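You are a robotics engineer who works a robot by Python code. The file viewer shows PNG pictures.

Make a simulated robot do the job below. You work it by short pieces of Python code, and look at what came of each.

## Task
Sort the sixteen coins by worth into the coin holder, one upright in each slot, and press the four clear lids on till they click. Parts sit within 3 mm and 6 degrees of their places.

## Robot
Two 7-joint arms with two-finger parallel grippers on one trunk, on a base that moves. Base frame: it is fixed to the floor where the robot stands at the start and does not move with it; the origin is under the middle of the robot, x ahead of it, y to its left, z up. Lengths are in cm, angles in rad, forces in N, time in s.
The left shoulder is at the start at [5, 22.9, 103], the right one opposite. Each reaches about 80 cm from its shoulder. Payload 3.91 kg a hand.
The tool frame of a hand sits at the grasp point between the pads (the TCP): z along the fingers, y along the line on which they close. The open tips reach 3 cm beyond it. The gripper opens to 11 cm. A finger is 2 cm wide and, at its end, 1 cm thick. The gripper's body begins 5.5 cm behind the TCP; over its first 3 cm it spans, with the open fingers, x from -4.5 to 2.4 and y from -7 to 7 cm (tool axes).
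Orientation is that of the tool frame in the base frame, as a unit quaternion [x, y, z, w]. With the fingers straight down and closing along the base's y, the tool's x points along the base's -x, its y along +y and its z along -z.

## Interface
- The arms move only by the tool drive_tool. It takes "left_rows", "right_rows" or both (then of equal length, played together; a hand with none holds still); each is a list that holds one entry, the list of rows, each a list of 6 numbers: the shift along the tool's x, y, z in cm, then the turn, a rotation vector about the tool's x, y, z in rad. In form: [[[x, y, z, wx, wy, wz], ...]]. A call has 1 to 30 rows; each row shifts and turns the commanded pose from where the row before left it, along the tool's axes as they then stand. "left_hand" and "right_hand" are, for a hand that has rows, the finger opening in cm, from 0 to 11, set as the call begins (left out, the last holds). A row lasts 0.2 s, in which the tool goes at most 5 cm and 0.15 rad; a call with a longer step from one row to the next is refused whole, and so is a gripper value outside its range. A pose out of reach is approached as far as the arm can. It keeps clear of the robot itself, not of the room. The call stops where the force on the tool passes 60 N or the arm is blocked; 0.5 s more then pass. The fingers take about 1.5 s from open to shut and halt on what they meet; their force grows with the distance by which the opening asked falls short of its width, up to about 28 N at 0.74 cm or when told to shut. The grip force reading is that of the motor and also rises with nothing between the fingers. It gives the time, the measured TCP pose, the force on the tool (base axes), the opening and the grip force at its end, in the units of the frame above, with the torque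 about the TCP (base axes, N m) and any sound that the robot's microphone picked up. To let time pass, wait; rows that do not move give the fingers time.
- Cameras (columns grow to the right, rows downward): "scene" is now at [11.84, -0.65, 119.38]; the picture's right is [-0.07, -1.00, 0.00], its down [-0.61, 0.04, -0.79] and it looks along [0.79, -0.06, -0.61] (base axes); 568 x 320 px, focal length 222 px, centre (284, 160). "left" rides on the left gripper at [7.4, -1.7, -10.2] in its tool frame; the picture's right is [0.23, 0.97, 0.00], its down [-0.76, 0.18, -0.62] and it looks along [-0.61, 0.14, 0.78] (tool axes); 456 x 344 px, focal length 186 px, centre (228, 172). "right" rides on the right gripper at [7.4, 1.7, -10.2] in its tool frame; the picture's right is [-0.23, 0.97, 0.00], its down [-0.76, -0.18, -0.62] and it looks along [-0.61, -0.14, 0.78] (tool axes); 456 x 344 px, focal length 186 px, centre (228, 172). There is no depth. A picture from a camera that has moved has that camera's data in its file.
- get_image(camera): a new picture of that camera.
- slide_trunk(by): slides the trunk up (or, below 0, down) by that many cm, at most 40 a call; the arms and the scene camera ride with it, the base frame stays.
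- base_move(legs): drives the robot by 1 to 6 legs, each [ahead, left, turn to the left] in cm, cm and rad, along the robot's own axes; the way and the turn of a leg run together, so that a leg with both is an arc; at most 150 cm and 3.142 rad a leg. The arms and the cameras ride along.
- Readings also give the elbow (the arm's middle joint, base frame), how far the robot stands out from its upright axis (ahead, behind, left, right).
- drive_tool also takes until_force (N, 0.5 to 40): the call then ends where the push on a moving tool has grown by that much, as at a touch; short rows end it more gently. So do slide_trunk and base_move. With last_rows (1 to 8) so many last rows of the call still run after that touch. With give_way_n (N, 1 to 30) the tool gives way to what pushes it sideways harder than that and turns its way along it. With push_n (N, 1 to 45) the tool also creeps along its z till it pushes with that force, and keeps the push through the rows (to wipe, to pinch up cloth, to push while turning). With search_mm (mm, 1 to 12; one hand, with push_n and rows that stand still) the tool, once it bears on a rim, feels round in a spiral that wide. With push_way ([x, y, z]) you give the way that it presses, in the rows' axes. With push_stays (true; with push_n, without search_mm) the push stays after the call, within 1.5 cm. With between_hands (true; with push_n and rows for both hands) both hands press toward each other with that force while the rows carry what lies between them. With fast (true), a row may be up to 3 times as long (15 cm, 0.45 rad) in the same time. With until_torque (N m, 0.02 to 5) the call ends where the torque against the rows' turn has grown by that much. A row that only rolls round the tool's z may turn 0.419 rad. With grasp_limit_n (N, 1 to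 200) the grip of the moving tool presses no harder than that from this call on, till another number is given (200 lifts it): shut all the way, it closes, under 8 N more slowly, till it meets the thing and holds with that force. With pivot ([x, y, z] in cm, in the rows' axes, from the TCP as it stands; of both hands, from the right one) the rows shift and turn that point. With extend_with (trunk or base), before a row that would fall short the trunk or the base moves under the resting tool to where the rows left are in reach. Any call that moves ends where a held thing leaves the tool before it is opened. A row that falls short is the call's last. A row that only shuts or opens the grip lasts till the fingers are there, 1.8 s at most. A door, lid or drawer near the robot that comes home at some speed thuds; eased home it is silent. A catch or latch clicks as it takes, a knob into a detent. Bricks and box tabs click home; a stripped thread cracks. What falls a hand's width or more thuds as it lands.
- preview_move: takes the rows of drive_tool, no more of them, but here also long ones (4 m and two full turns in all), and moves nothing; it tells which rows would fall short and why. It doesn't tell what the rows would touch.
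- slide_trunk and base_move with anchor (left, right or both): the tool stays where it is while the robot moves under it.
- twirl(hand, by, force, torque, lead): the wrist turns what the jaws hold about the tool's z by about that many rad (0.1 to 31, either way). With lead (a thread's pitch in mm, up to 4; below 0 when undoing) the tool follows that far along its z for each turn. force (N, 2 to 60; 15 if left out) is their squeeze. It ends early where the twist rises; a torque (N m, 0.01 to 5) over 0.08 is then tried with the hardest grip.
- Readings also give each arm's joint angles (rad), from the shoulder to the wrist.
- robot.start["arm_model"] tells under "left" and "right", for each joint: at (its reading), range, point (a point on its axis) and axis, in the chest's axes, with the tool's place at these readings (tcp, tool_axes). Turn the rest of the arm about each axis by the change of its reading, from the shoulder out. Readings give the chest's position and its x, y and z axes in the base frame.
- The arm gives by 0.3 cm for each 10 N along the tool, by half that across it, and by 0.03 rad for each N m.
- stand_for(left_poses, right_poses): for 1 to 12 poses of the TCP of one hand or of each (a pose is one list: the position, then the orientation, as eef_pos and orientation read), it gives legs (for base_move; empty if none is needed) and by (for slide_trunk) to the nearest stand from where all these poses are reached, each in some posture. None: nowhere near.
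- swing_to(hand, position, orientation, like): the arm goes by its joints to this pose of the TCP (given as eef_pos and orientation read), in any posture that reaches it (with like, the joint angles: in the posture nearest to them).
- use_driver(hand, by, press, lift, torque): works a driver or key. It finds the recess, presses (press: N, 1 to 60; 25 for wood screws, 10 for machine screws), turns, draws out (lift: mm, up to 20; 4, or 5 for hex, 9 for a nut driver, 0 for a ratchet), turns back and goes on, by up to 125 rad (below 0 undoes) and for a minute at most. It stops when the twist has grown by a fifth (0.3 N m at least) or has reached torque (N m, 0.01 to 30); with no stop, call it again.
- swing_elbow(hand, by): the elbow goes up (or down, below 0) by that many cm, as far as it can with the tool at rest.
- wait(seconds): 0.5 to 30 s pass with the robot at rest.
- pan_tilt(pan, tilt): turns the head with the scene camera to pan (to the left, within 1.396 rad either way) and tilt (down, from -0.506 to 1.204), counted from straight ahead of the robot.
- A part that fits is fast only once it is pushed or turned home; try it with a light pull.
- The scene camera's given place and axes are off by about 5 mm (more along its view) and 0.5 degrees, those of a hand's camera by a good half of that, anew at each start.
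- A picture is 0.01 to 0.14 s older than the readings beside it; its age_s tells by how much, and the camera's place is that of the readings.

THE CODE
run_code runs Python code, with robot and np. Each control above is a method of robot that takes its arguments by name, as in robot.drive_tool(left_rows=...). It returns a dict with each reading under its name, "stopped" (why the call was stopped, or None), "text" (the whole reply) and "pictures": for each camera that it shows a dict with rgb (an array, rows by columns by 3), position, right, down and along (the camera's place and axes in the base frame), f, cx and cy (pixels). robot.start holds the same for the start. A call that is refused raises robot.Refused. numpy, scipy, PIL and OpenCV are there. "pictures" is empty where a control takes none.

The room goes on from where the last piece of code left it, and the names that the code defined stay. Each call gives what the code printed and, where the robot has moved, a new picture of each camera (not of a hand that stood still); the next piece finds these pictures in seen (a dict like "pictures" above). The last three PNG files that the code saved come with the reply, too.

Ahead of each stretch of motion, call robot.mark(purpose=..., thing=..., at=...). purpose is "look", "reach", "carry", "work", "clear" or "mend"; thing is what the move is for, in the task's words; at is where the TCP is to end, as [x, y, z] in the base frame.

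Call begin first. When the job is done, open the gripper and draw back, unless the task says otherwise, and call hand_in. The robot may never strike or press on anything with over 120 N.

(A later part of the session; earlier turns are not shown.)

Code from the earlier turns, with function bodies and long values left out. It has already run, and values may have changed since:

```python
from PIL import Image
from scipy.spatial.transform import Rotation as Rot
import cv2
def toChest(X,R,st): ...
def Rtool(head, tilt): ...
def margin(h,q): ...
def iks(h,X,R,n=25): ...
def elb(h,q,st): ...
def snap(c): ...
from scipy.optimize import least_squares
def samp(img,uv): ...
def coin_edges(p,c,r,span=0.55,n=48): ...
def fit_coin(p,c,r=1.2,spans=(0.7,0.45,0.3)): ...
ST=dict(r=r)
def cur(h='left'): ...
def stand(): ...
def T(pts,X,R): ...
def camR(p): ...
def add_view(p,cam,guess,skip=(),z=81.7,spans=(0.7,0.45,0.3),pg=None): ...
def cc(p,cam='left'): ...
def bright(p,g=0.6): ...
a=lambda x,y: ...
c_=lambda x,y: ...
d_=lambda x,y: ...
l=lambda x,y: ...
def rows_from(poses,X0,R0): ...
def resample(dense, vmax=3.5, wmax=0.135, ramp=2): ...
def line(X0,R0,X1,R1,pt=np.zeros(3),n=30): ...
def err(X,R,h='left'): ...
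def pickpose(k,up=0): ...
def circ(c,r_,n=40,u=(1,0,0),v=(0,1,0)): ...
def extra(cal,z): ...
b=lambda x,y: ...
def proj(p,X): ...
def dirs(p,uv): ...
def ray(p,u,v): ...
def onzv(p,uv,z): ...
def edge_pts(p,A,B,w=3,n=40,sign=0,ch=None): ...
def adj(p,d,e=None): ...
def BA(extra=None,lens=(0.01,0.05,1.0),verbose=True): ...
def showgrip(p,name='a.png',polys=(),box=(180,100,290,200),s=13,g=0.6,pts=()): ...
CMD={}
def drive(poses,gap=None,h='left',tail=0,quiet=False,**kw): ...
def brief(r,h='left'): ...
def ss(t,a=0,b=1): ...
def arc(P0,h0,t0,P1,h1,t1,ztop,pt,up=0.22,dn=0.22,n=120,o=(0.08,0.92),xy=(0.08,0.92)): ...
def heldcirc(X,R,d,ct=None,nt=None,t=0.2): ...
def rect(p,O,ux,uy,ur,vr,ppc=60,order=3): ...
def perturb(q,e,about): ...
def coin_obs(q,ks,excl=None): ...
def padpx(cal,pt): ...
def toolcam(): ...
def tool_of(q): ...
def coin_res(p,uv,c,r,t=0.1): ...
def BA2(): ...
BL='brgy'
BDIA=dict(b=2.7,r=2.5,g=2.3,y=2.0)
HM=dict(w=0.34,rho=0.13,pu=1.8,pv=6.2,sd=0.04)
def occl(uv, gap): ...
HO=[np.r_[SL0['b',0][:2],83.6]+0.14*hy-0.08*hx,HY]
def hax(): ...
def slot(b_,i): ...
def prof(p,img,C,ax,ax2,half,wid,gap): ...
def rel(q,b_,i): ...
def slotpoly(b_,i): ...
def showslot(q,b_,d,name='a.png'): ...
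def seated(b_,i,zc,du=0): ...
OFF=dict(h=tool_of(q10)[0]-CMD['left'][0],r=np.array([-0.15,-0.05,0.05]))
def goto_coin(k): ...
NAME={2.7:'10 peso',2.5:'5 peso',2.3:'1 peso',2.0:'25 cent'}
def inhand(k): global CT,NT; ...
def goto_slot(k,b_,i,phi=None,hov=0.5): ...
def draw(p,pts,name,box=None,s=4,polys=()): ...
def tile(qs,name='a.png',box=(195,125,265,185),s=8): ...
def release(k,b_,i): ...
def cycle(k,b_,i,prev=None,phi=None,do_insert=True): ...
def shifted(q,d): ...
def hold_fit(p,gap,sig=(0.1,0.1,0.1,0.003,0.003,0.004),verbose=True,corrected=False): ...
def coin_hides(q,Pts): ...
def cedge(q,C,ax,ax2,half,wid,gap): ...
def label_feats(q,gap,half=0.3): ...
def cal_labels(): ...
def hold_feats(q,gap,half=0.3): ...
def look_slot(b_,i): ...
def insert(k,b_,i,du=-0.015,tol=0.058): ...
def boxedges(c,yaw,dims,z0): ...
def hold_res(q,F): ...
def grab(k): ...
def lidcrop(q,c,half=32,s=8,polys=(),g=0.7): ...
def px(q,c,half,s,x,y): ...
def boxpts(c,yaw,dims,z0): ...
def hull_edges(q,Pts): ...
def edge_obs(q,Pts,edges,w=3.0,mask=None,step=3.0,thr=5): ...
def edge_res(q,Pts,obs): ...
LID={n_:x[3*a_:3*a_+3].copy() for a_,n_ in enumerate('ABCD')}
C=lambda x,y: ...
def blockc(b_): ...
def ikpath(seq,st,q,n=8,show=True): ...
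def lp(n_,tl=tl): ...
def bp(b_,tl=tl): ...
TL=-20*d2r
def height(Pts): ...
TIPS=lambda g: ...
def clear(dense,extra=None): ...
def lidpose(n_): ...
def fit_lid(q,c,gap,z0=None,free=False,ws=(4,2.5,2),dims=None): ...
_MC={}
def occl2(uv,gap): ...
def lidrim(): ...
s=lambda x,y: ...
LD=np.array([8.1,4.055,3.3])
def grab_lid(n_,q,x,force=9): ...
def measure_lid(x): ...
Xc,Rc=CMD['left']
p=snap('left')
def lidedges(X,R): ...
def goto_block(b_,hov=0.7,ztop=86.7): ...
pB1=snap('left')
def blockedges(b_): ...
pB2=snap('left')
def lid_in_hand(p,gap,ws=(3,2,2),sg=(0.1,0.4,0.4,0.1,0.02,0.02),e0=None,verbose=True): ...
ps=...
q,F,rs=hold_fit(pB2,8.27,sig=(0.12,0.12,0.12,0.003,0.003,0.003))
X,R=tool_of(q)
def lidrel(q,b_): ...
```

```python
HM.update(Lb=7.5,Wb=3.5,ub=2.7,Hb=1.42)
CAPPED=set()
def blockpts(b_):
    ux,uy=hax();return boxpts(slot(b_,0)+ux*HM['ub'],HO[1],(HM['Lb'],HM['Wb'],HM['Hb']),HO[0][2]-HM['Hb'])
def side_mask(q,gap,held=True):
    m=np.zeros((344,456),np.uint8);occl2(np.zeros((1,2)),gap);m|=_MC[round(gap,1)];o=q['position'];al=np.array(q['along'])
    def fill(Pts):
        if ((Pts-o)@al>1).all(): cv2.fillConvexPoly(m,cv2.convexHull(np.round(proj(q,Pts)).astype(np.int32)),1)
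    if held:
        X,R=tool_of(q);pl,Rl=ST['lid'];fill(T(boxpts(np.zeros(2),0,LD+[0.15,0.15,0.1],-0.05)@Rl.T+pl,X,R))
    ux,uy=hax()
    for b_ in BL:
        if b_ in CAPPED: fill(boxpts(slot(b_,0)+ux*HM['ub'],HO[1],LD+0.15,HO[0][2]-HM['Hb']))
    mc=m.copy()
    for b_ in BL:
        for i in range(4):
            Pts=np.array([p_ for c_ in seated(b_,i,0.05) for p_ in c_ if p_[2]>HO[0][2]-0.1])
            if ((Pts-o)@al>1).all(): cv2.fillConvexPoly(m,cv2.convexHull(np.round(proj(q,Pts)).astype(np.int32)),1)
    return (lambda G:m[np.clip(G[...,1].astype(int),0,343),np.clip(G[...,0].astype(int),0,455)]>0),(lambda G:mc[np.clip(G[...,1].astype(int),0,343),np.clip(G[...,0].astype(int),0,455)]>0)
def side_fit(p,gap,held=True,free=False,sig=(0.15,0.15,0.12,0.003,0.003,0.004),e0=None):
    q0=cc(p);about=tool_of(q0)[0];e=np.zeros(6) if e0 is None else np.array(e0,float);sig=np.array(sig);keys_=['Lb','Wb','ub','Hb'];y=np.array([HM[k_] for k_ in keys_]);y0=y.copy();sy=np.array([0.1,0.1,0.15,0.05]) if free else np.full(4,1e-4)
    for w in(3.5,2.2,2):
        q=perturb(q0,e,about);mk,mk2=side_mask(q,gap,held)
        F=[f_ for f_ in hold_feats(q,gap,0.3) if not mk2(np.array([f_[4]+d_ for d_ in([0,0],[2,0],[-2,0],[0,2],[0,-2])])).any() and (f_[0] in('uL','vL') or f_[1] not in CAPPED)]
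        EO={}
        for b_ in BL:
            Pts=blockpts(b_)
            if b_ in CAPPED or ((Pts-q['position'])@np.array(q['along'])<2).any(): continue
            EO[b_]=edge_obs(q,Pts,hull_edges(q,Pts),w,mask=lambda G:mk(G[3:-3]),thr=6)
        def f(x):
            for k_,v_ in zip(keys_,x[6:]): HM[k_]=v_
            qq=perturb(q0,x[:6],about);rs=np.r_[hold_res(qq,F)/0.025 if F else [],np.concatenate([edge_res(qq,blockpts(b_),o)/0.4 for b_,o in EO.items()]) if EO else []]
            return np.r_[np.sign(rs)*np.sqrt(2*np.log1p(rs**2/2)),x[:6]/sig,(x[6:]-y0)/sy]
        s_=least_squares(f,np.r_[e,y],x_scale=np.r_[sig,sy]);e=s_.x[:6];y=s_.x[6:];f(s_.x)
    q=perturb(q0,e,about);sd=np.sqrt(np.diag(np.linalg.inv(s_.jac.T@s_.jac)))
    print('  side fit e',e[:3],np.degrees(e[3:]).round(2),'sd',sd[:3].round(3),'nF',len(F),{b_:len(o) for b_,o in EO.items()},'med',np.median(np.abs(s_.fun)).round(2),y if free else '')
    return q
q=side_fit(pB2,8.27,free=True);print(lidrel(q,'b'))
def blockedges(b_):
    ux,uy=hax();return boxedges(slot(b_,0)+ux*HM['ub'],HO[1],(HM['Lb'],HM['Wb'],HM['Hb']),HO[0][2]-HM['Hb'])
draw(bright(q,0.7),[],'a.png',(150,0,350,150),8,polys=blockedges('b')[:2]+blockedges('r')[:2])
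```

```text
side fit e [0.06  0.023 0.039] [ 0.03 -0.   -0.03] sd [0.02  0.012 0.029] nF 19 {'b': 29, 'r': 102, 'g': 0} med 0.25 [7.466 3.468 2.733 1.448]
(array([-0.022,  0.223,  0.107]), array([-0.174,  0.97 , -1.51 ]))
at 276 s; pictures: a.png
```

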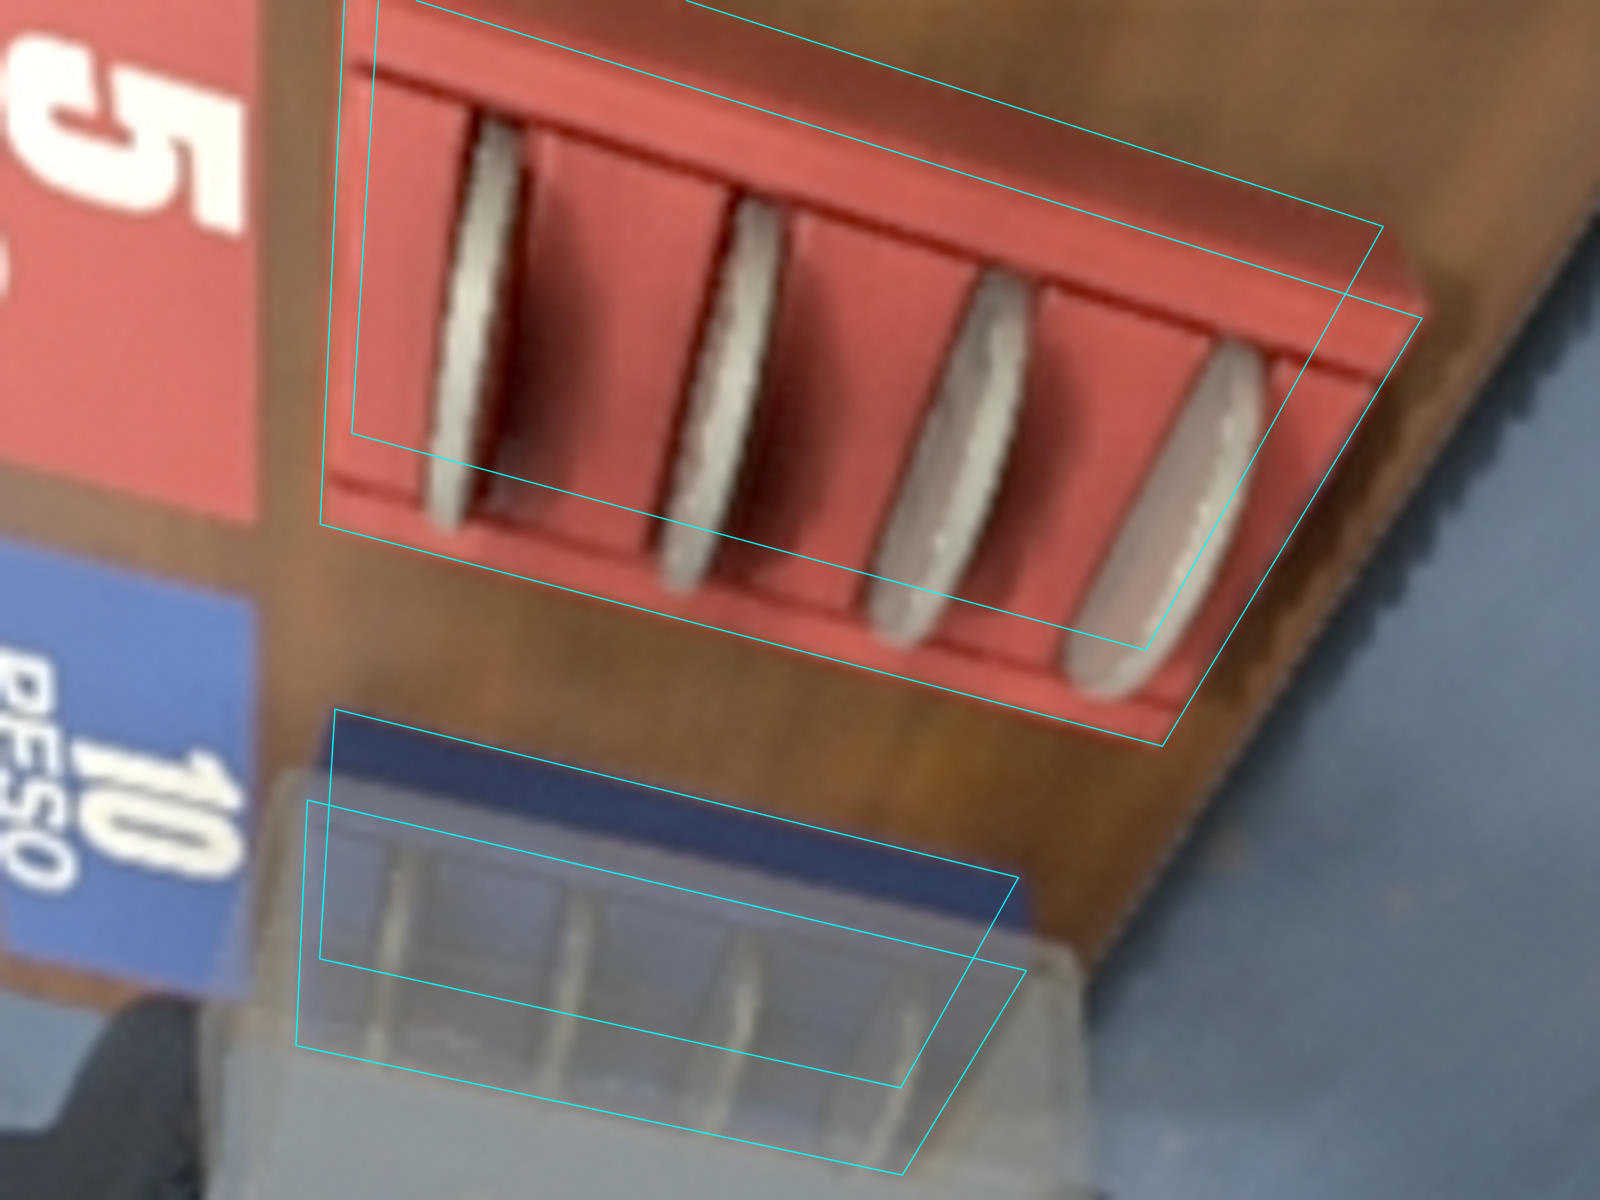

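```python
def lidrel(q,b_):
    X,R=tool_of(q);pl,Rl=ST['lid'];ux,uy=hax();d=X+R@pl-(slot(b_,0)+ux*HM['ub']);A=R@Rl;s_=np.sign(A[:,0]@ux)
    return np.array([d@ux,d@uy,d[2]]),np.degrees([np.arcsin(s_*A[:,0]@uy),np.arcsin(A[:,2]@ux),np.arcsin(A[:,2]@uy)])
def look_lid(b_,e0=None,show=True):
    p=snap('left');gap=ST['r']['left_finger_gap']
    e,ps=lid_in_hand(p,gap,sg=(0.1,0.3,0.3,0.03,0.01,0.01),e0=e0);ST['lid']=ps
    q=side_fit(p,gap);d,a=lidrel(q,b_);print('  lid rel',d,a.round(2),'tool-cmd',(tool_of(q)[0]-CMD['left'][0]).round(2));ST['ll']=(q,d,a)
    if show:
        Image.fromarray(np.hstack([draw(bright(q,0.7),[],None,(155,70,305,190),6,polys=lidedges(*tool_of(q))+blockedges(b_)[:2]),draw(bright(q,0.7),[],None,(155,70,305,190),6)])).save('a.png')
    return q,d,a
Xc,Rc=CMD['left'];ux,uy=hax()
r=drive([(Xc+ux*0.06*t-uy*0.19*t+[0,0,0.03],Rc) for t in(0.5,1)],tail=1)
q,d,a=look_lid('b')
```

```text
t 276.6 pos [81.67, -14.34, 88.53] F [0.4, 0.1, -0.8] gap 8.27 8.0 q [1.61, 0.88, -1.5, 1.43, 1.86, -1.46, -0.91] elb [54.38, 5.58, 103.23] chz 102.49
  in hand: shift [-0.086  0.15   0.07 ] turn [-0.23  0.07 -0.88] n 77 mad 0.16 sd [0.01 0.02 0.02] [0.7 0.3 0.3]
  side fit e [0.14  0.103 0.028] [-0.   -0.04 -0.14] sd [0.011 0.011 0.012] nF 17 {'b': 31, 'r': 92, 'g': 0} med 0.22 
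  lid rel [-0.085  0.121  0.309] [-1.07  1.02 -1.31] tool-cmd [ 0.05 -0.03 -0.07]
at 277 s; pictures: scene, a.png
```

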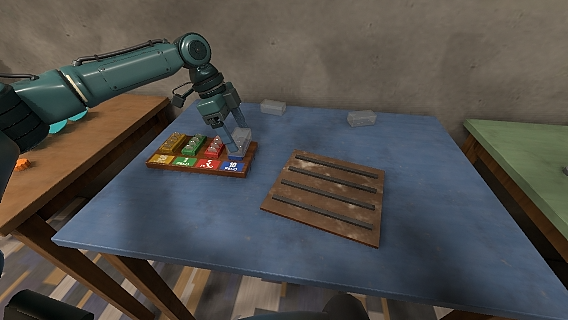

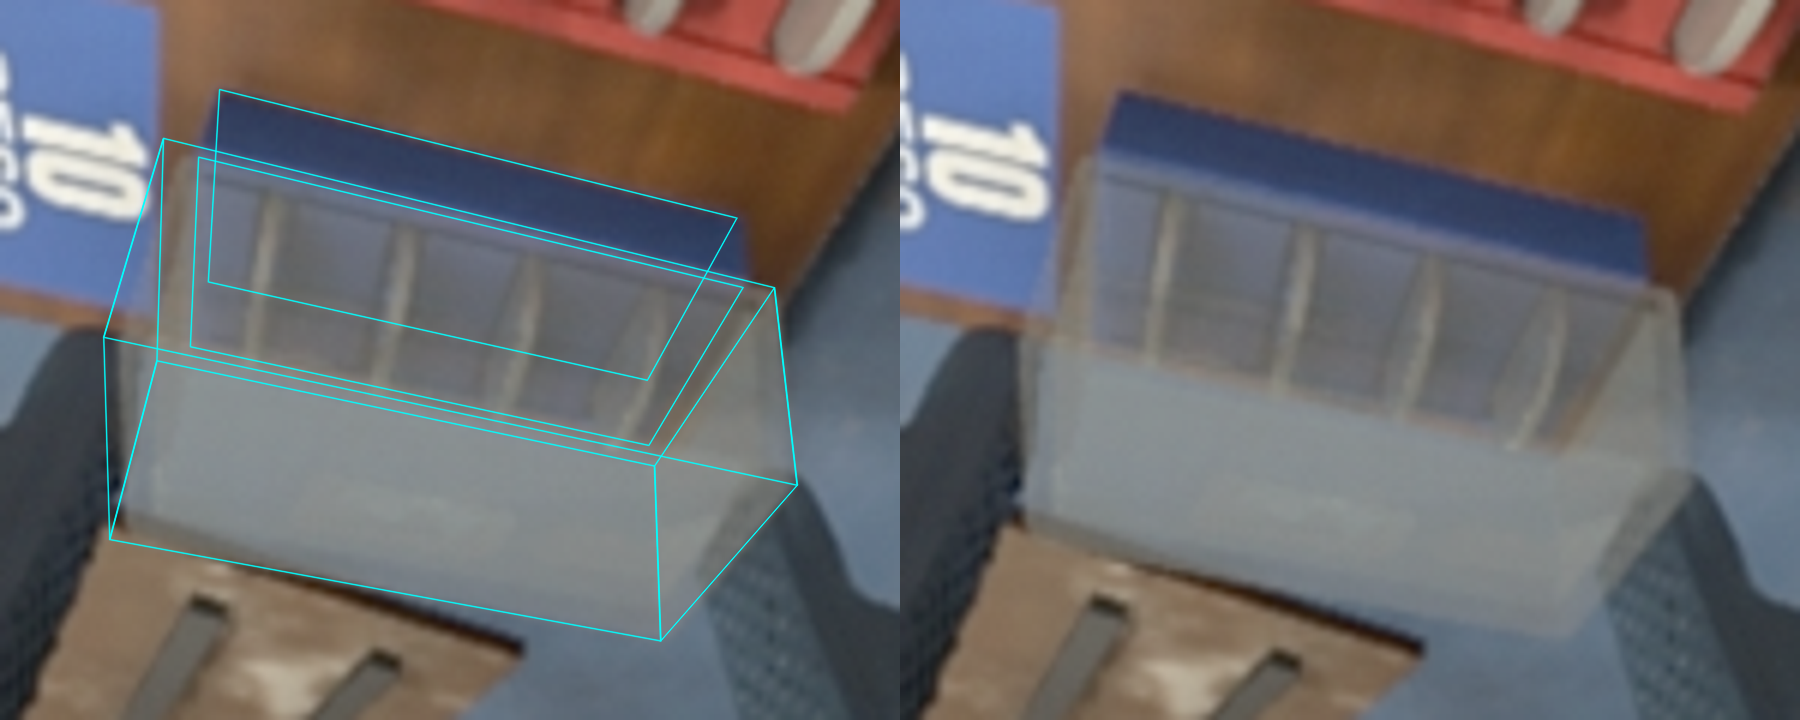

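```python
import inspect
p=snap('left');s=snap('scene')
Image.fromarray(p['rgb']).resize((1368,1032),Image.BICUBIC).save('a.png')
Image.fromarray(s['rgb']).resize((1704,960),Image.BICUBIC).save('b.png')
print(ST['lid'],ST['lid0'],ST['ht'])
```

```text
(array([ 1.355, -0.235,  4.54 ]), array([[-0.015,  0.932, -0.362],
       [ 1.   ,  0.023,  0.018],
       [ 0.025, -0.361, -0.932]])) (array([ 0.937, -0.042,  4.345]), array([[ 0.001,  0.941, -0.338],
       [ 1.   , -0.001,  0.001],
       [ 0.   , -0.338, -0.941]])) (np.float64(1.6860785104591258), -0.3490658503988659)
at 277 s; pictures: a.png, b.png
```

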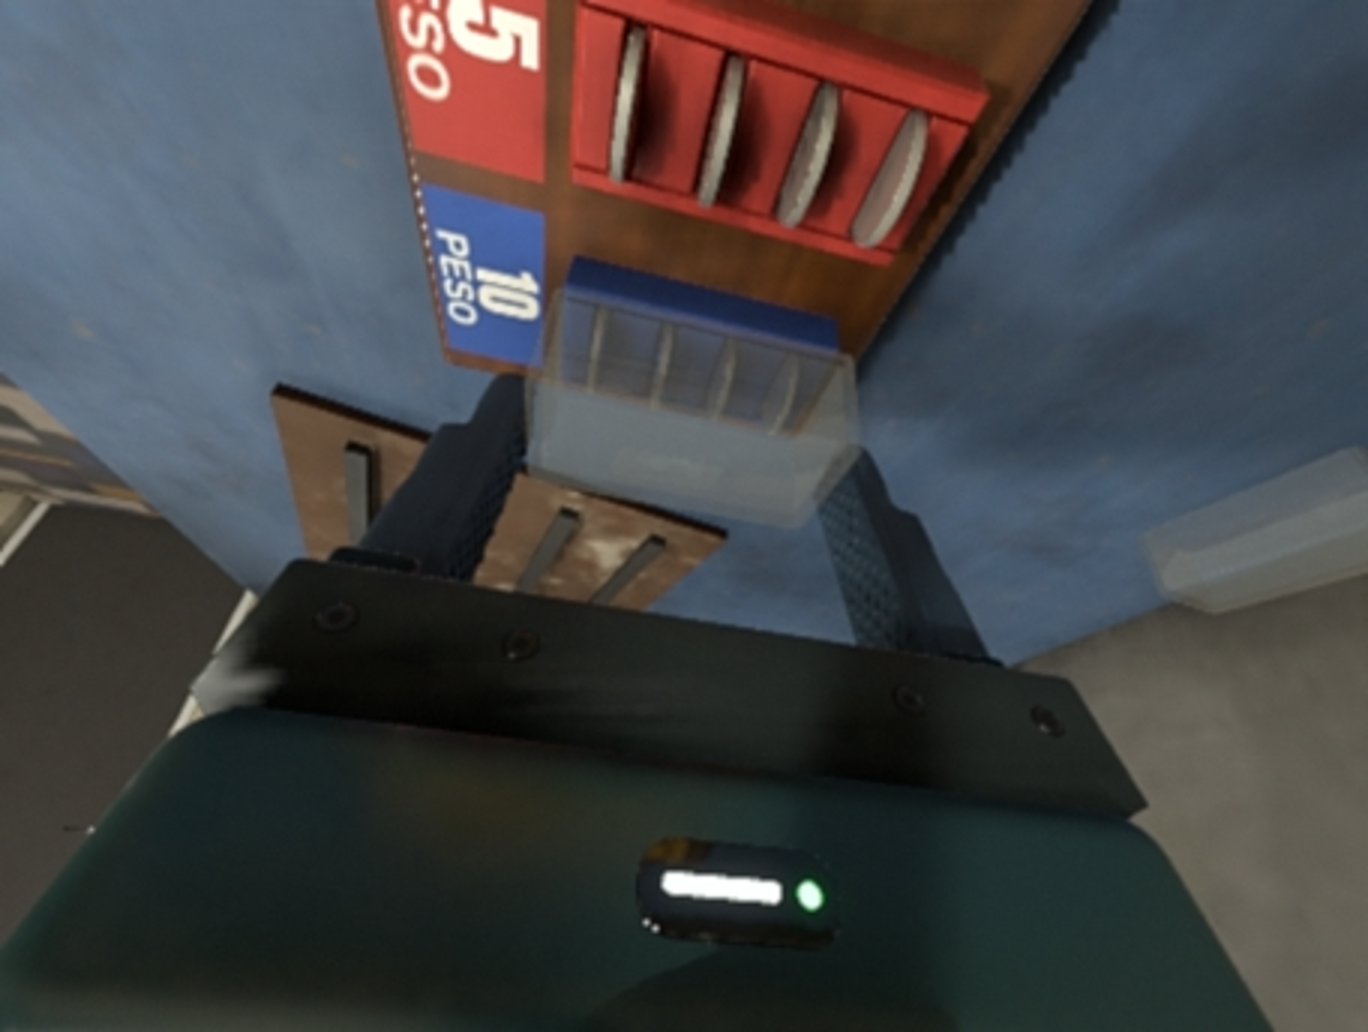

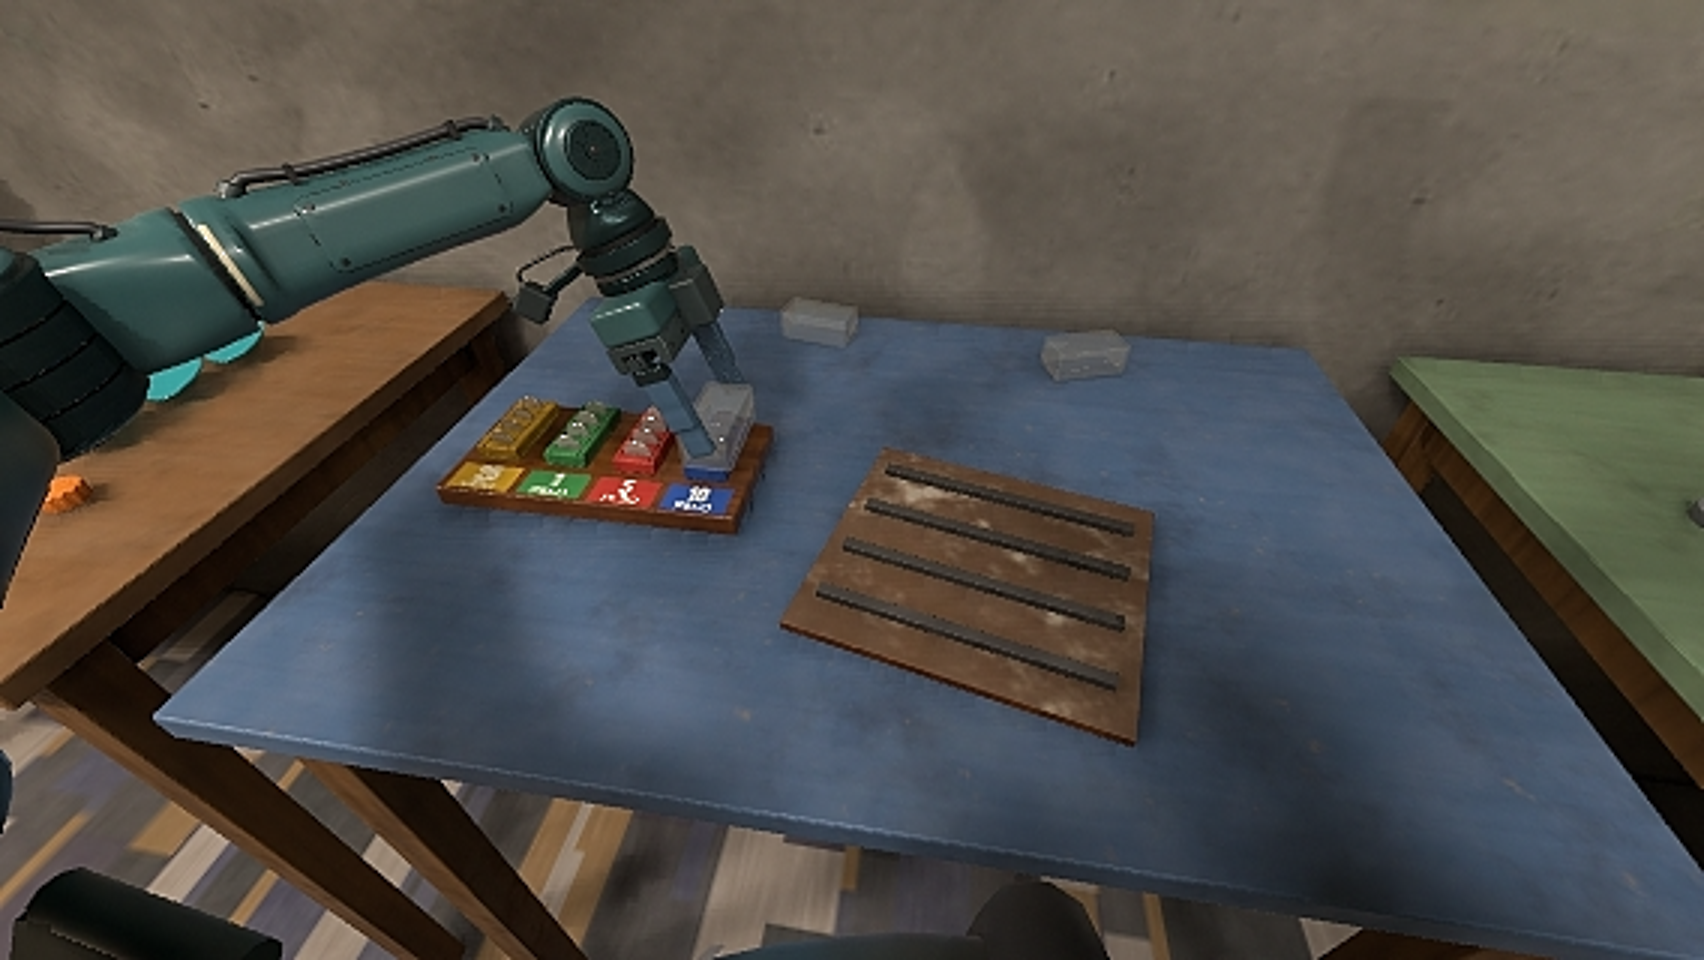

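```python
ST['lidb']=ST['lid']
ST['lid']=ST['lid0']
gap=ST['r']['left_finger_gap']
p=snap('left')
for e0 in ([0,0.2,-0.3,0,0,0],[0,0.1,-0.45,0,0,0],[0,0.3,-0.4,0,0,0],[0,0.25,-0.5,0,0,0]):
    e,ps=lid_in_hand(p,gap,ws=(2,1.5,1.5),sg=(0.01,0.5,0.5,0.05,0.002,0.002),e0=e0)
    print(ps[0])
e,ps=lid_in_hand(p,gap,ws=(2,1.5,1.5),sg=(0.01,0.5,0.5,0.05,0.002,0.002),e0=[0,0.1,-0.45,0,0,0])
ST['lid']=ps
q=side_fit(p,gap);d,a=lidrel(q,'b');print(d,a)
Image.fromarray(np.vstack([draw(bright(q,0.7),[],None,(160,75,300,185),9,polys=lidedges(*tool_of(q))),draw(bright(q,0.7),[],None,(160,75,300,185),9)])).save('a.png')
```

```text
in hand: shift [ 0.006  0.159 -0.538] turn [-4.83 -0.01 -0.18] n 73 mad 0.19 sd [0.01 0.02 0.02] [1.2 0.1 0.1]
[ 1.107 -0.036  4.848]
  in hand: shift [ 0.007  0.163 -0.536] turn [-4.99 -0.01 -0.17] n 72 mad 0.19 sd [0.01 0.02 0.02] [1.3 0.1 0.1]
[ 1.106 -0.035  4.846]
  in hand: shift [ 0.007  0.164 -0.535] turn [-4.93 -0.01 -0.18] n 72 mad 0.19 sd [0.01 0.02 0.02] [1.2 0.1 0.1]
[ 1.107 -0.035  4.844]
  in hand: shift [ 0.008  0.164 -0.537] turn [-5.08 -0.01 -0.18] n 72 mad 0.19 sd [0.01 0.02 0.02] [1.3 0.1 0.1]
[ 1.103 -0.034  4.848]
  in hand: shift [ 0.007  0.163 -0.536] turn [-4.99 -0.01 -0.17] n 72 mad 0.19 sd [0.01 0.02 0.02] [1.3 0.1 0.1]
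  side fit e [0.14  0.104 0.028] [-0.01 -0.04 -0.14] sd [0.011 0.011 0.012] nF 17 {'b': 31, 'r': 92, 'g': 0} med 0.24 
[ 0.117 -0.217  0.106] [0.107 0.002 5.15 ]
at 277 s; pictures: a.png
```

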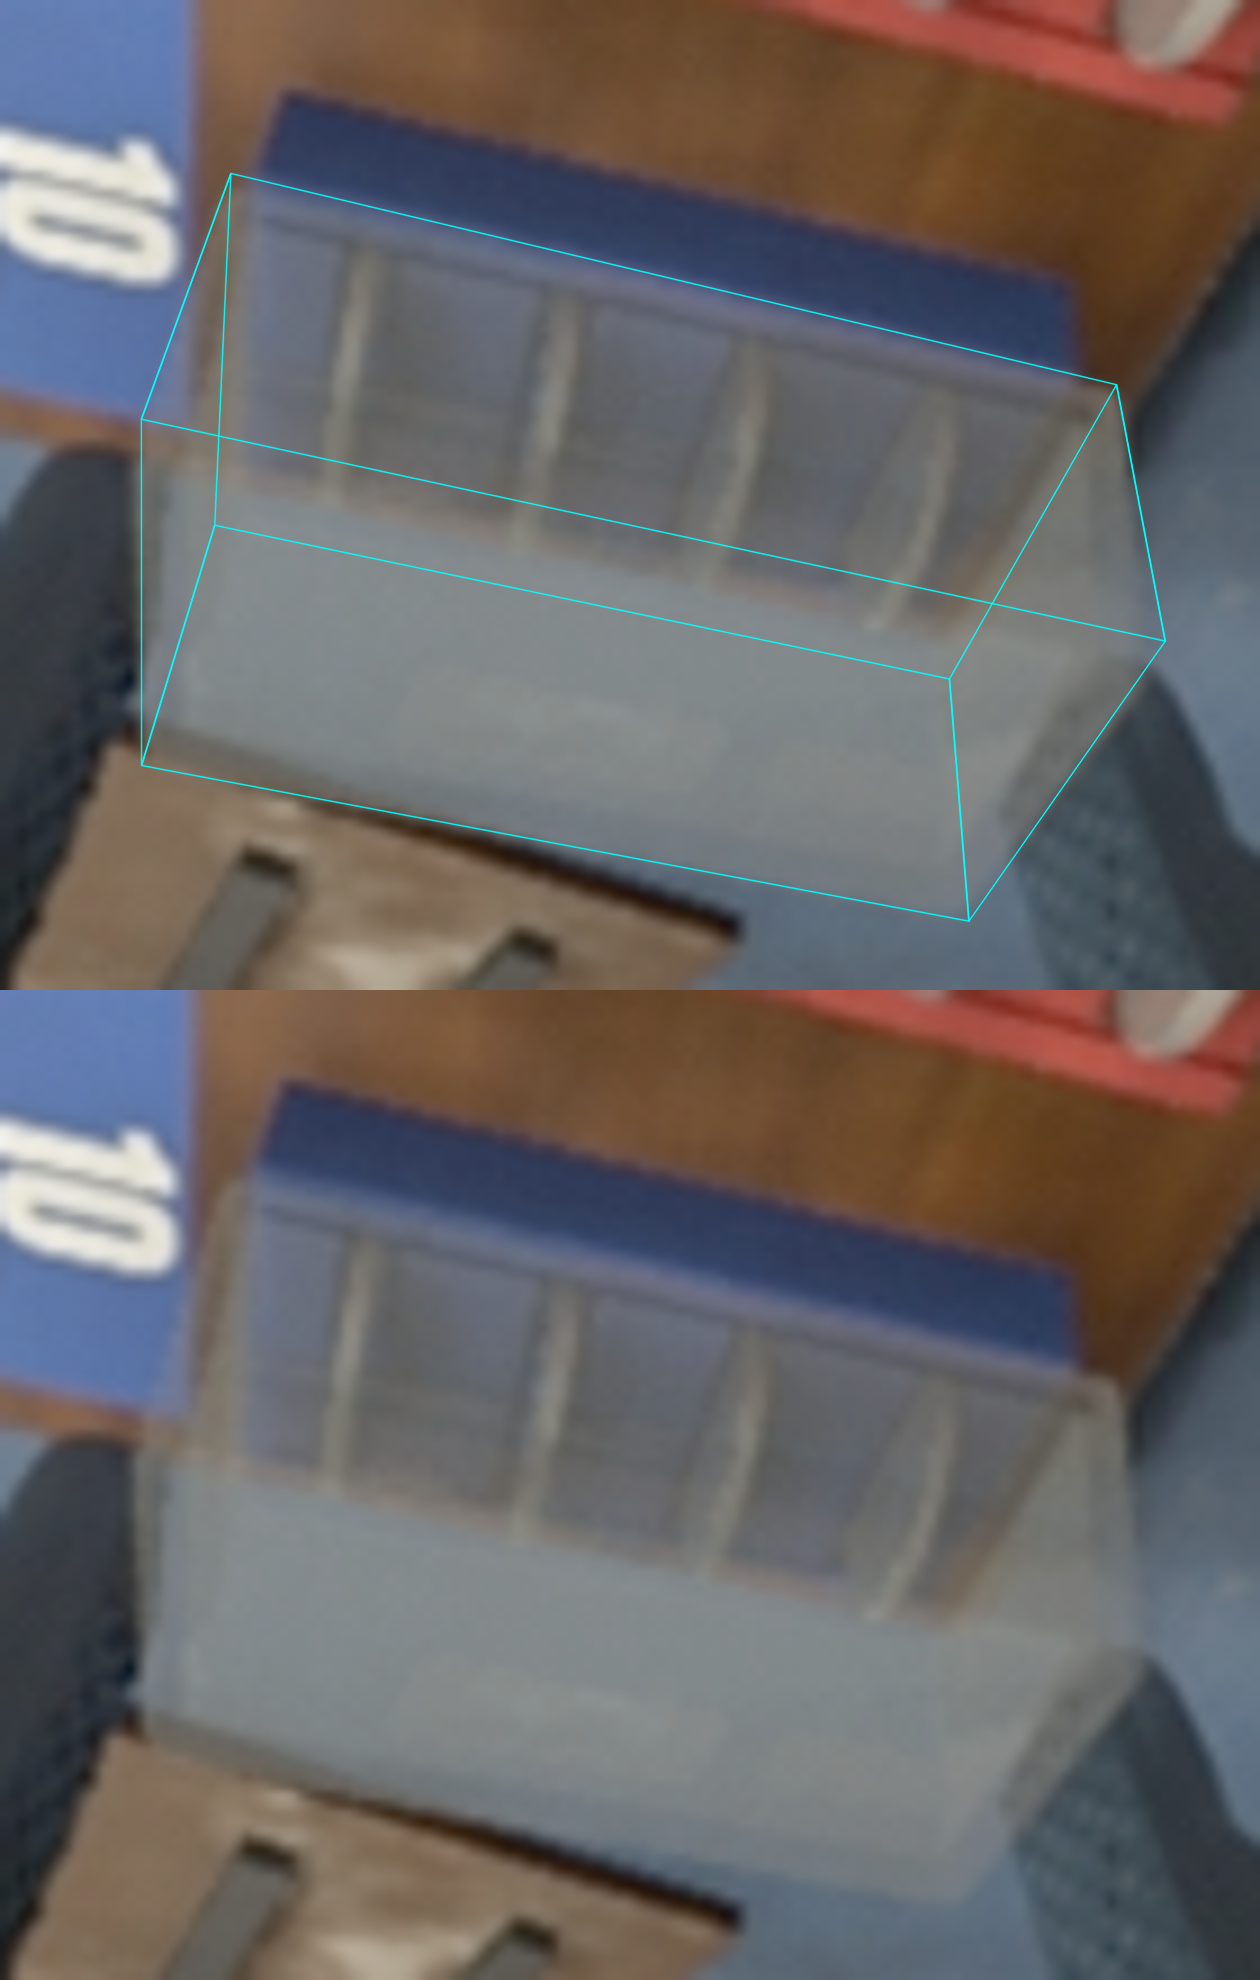

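```python
def avg(cam='left',n=12):
    ps=[snap(cam) for _ in range(n)];p=dict(ps[0]);A=np.array([x['rgb'] for x in ps],float)
    p['f32']=A.mean(0);p['rgb']=np.clip(p['f32']+0.5,0,255).astype(np.uint8);p['sd']=A.std(0).mean();return p
p=avg();print(p['sd'])
def enh(p,box,s=9,sig=6,k=3.0):
    I=p['f32'][box[1]:box[3],box[0]:box[2]].astype(np.float32)
    I=cv2.resize(I,None,fx=s,fy=s,interpolation=cv2.INTER_CUBIC);B=cv2.GaussianBlur(I,(0,0),sig*s)
    return np.clip(120+(I-B)*k+(B-B.mean())*0.6,0,255).astype(np.uint8)
def grad(p,box,s=9,k=14):
    I=p['f32'][box[1]:box[3],box[0]:box[2]].astype(np.float32)
    I=cv2.resize(I,None,fx=s,fy=s,interpolation=cv2.INTER_CUBIC);I=cv2.GaussianBlur(I,(0,0),s*0.3)
    g=np.sqrt((np.gradient(I,axis=0)**2+np.gradient(I,axis=1)**2).sum(-1))*s
    return np.repeat(np.clip(np.sqrt(g)*k*3.5,0,255).astype(np.uint8)[...,None],3,-1)
box=(160,75,300,185)
Image.fromarray(np.vstack([enh(p,box),grad(p,box)])).save('a.png')
s=avg('scene',8)
Image.fromarray(enh(s,(205,110,275,175),14,8,1.8)).save('b.png')
```

```text
3.103239995836002
at 277 s; pictures: a.png, b.png
```

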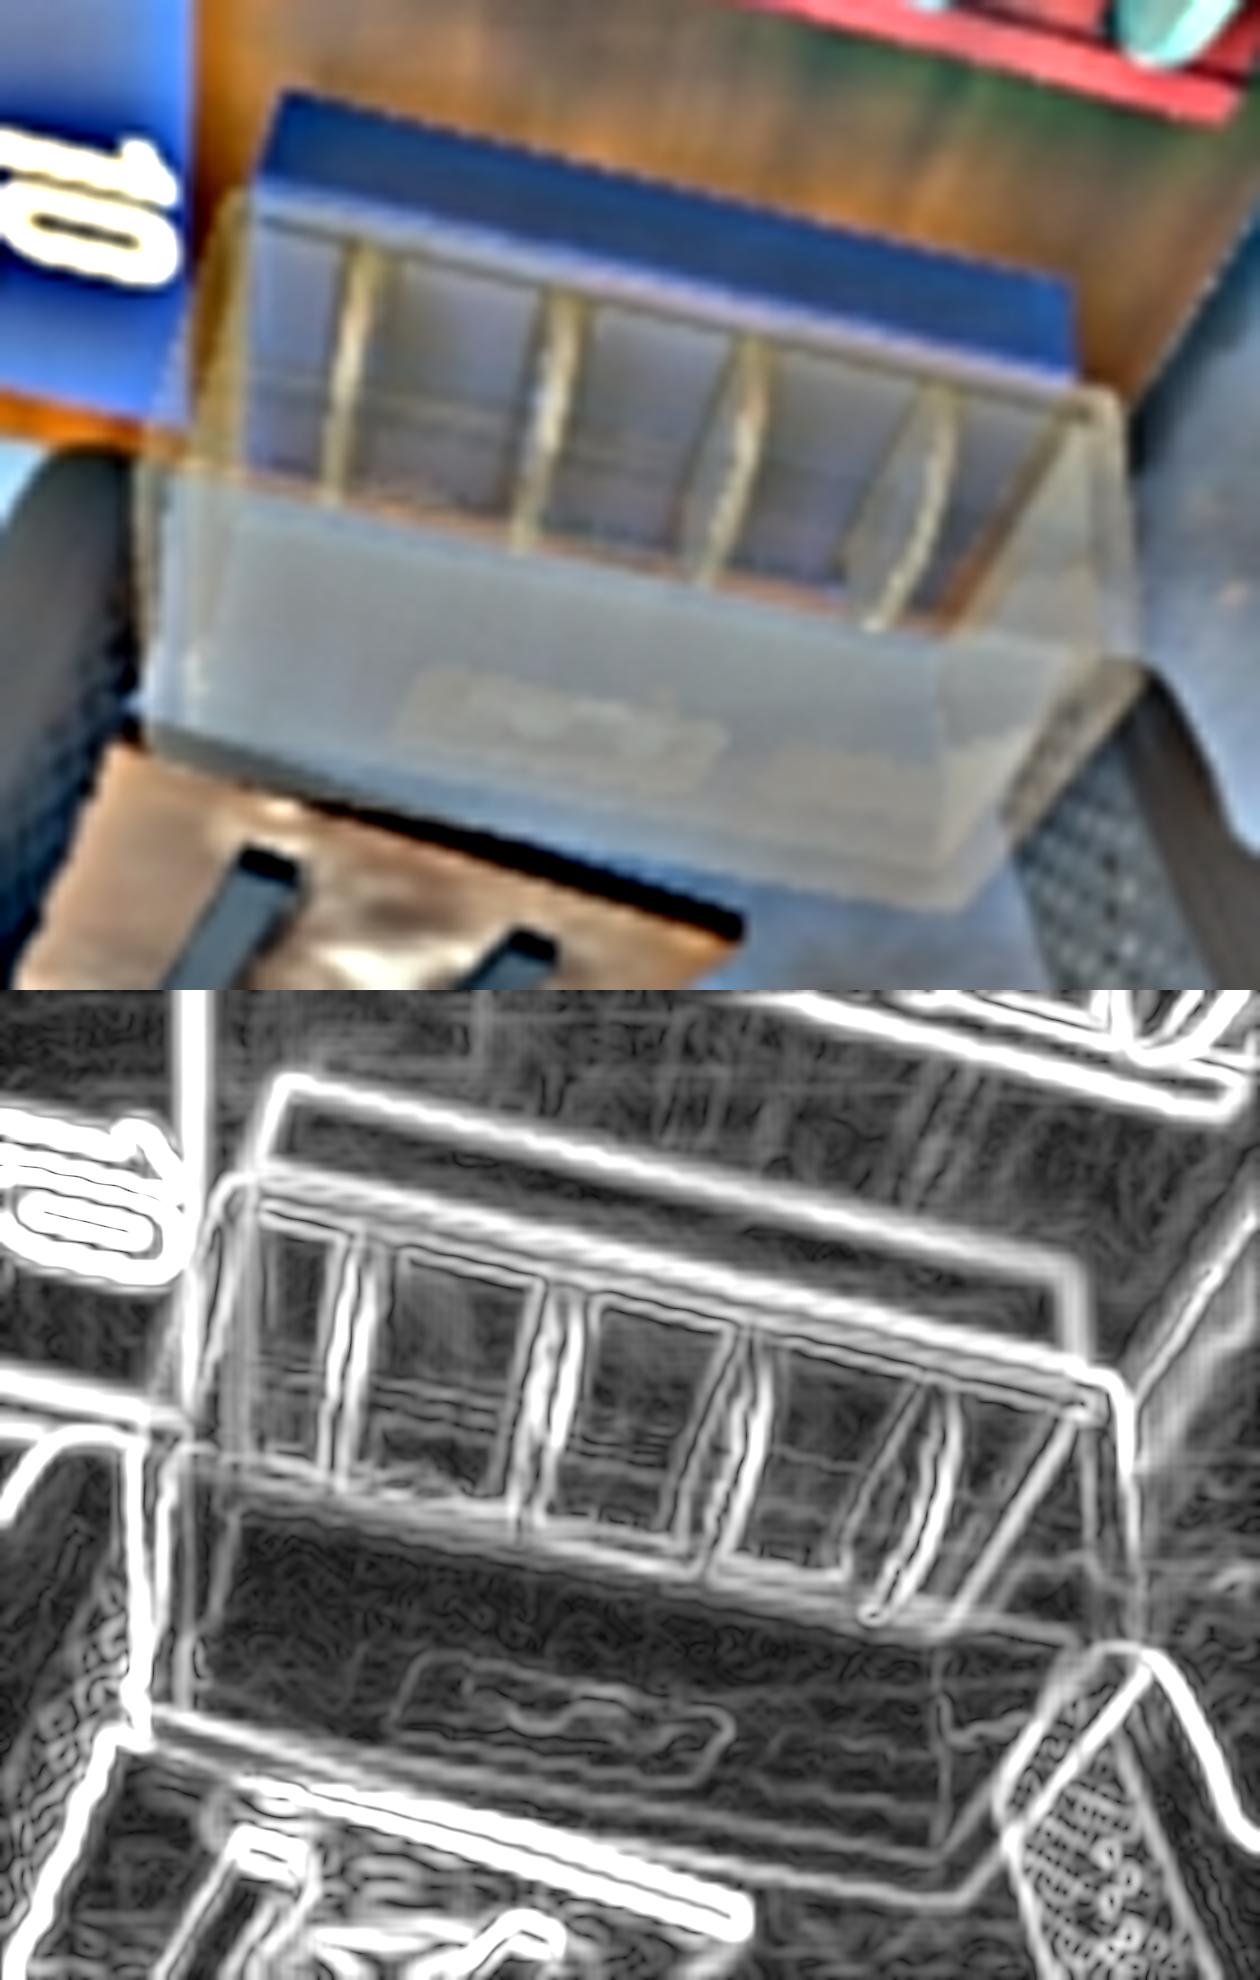

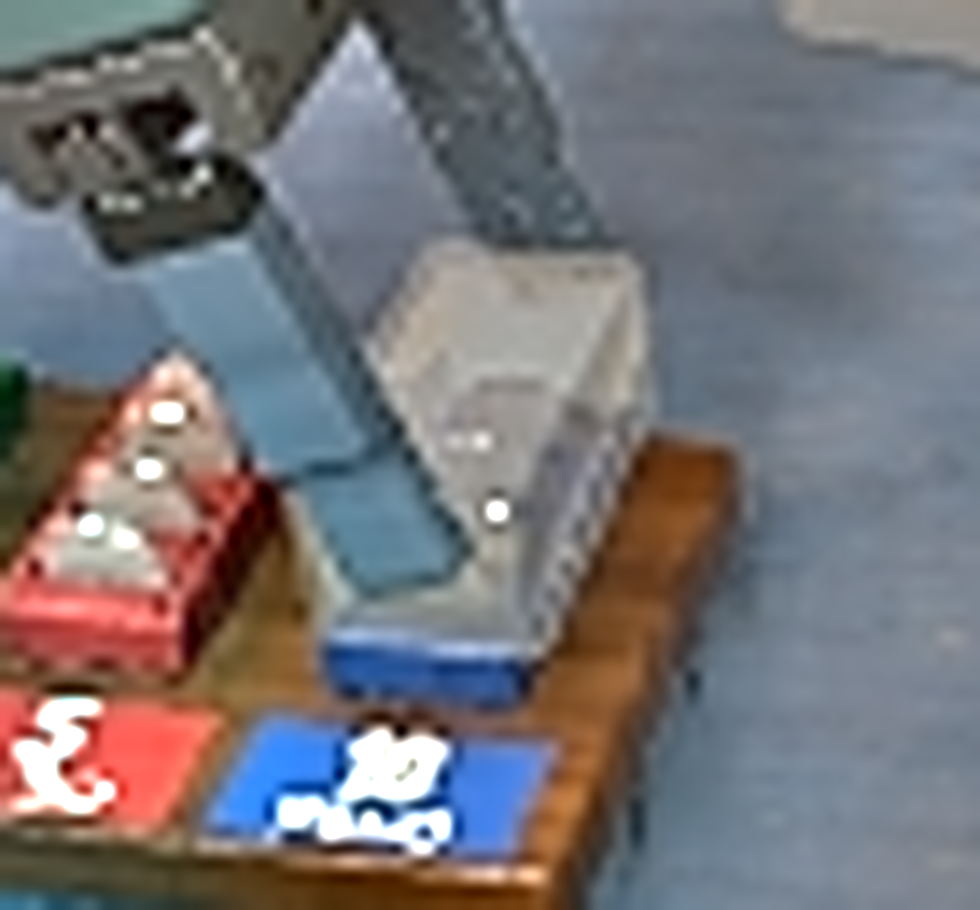

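```python
def rbox(L,W,H,rc,rt):
    P=[];A=np.radians(np.linspace(0,90,7))
    for z,ins in [(0,0)]+[(H-rt+rt*np.sin(b),rt*(1-np.cos(b))) for b in np.radians([0,22,45,68,90])]:
        r=max(rc-ins,0);cx=L/2-ins-r;cy=W/2-ins-r
        for sx in(-1,1):
            for sy in(-1,1):
                for a in A: P.append([sx*(cx+r*np.cos(a)),sy*(cy+r*np.sin(a)),z])
    return np.array(P)
from scipy.spatial import ConvexHull
def hulldist(uv,pts):
    E=ConvexHull(uv).equations;return (pts@E[:,:2].T+E[:,2]).max(1)
def seg_obs(img,a,b,w=1.3,step=1.5,thr=2.0):
    a=np.array(a,float);b=np.array(b,float);Ln=np.linalg.norm(b-a);t=(b-a)/Ln;nv=np.array([-t[1],t[0]]);ss_=np.linspace(-w,w,int(w*16)+1);out=[]
    for a_ in np.arange(0,Ln+1e-6,step):
        c=a+t*a_;G=c+ss_[:,None,None]*nv+np.linspace(-1,1,3)[None,:,None]*t
        I=np.stack([samp3(img[...,ch],G).mean(1) for ch in range(3)],-1);g=np.linalg.norm(np.gradient(I,axis=0),axis=1)*8
        m=np.argmax(g)
        if g[m]<thr or m<1 or m>len(ss_)-2: continue
        ww=np.clip(g-0.8*g[m],0,None);out.append(c+nv*(ww@ss_)/ww.sum())
    return np.array(out).reshape(-1,2)
from scipy.ndimage import map_coordinates
def samp3(im,G): return map_coordinates(im,[G[...,1]-0.5,G[...,0]-0.5],order=3,mode='nearest')
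c9=lambda x,y:(160+x/9,75+y/9)
segs={'nb':[(c9(280,188),c9(1050,366))],'rv':[(c9(1134,500),c9(1143,620))],'rt':[(c9(1130,692),c9(1025,818)),(c9(1000,852),c9(972,888))],'ft':[(c9(920,908),c9(720,872))],'lt':[(c9(134,490),c9(142,690))],'lv':[(c9(212,222),c9(198,270)),(c9(172,340),c9(158,380))]}
OB={k:np.vstack([seg_obs(p['f32'],a,b) for a,b in v]) for k,v in segs.items()}
print({k:len(v) for k,v in OB.items()})
tc=toolcam();pl0,Rl0=ST['lid0'];piv=np.array([0,0,2.0]);allo=np.vstack(list(OB.values()))
def pose0(e): Rn=Rl0@Rot.from_rotvec(e[3:6]).as_matrix();return pl0+Rl0@(piv+e[:3])-Rn@piv,Rn
for dims,sdm in (([8.27,4.2,3.3,0.3,0.1],[0.03,0.03,0.03,0.2,0.1]),([8.2,4.15,3.3,0.3,0.1],[0.1,0.1,0.1,0.2,0.1]),([8.1,4.055,3.3,0.05,0.02],[0.01]*5)):
    x0=np.r_[0,0.15,-0.45,0,0,0,dims];sg=np.r_[0.03,0.5,0.5,0.1,0.004,0.004,sdm]
    def f(x):
        a,b=pose0(x);return np.r_[hulldist(proj(tc,rbox(*x[6:])@b.T+a),allo)/0.4,(x-x0)/sg]
    s_=least_squares(f,x0,x_scale=sg,loss='soft_l1');x=s_.x;sd=np.sqrt(np.diag(np.linalg.inv(s_.jac.T@s_.jac)))
    ST['lid']=pose0(x);a,b=ST['lid']
    print(x[:3],np.degrees(x[3:6]),x[6:],'sd',sd[:3],np.degrees(sd[3]),{k:round(float(np.mean(hulldist(proj(tc,rbox(*x[6:])@b.T+a),v))),2) for k,v in OB.items()})
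    print('   rel',lidrel(q,'b'))
im=enh(p,box)
for u in allo: cv2.circle(im,(int((u[0]-160)*9),int((u[1]-75)*9)),2,(255,0,255),-1)
Image.fromarray(im).save('a.png')
```

```text
{'nb': 59, 'rv': 9, 'rt': 15, 'ft': 16, 'lt': 15, 'lv': 4}
[ 0.013 -0.039 -0.641] [-0.014 -0.433 -0.372] [8.244 4.225 3.315 0.283 0.083] sd [0.01  0.076 0.093] 0.7560304865327814 {'nb': -0.0, 'rv': 0.01, 'rt': -0.02, 'ft': 0.04, 'lt': -0.03, 'lv': -0.04}
   rel (array([ 0.138, -0.246, -0.006]), array([-0.089, -0.405,  0.174]))
[-0.003  0.05  -0.546] [ 0.369 -0.453 -0.326] [8.17  4.192 3.311 0.264 0.104] sd [0.016 0.114 0.137] 0.788311911238344 {'nb': -0.01, 'rv': 0.02, 'rt': -0.01, 'ft': 0.01, 'lt': -0.0, 'lv': -0.04}
   rel (array([ 0.123, -0.144,  0.088]), array([-0.045, -0.424, -0.208]))
[-0.017  0.087 -0.579] [ 0.264 -0.637 -0.299] [8.092 4.06  3.348 0.057 0.014] sd [0.007 0.03  0.037] 0.6068545569886126 {'nb': 0.03, 'rv': -0.2, 'rt': 0.04, 'ft': 0.09, 'lt': -0.0, 'lv': -0.23}
   rel (array([ 0.114, -0.111,  0.055]), array([-0.018, -0.608, -0.105]))
at 277 s; pictures: a.png
```

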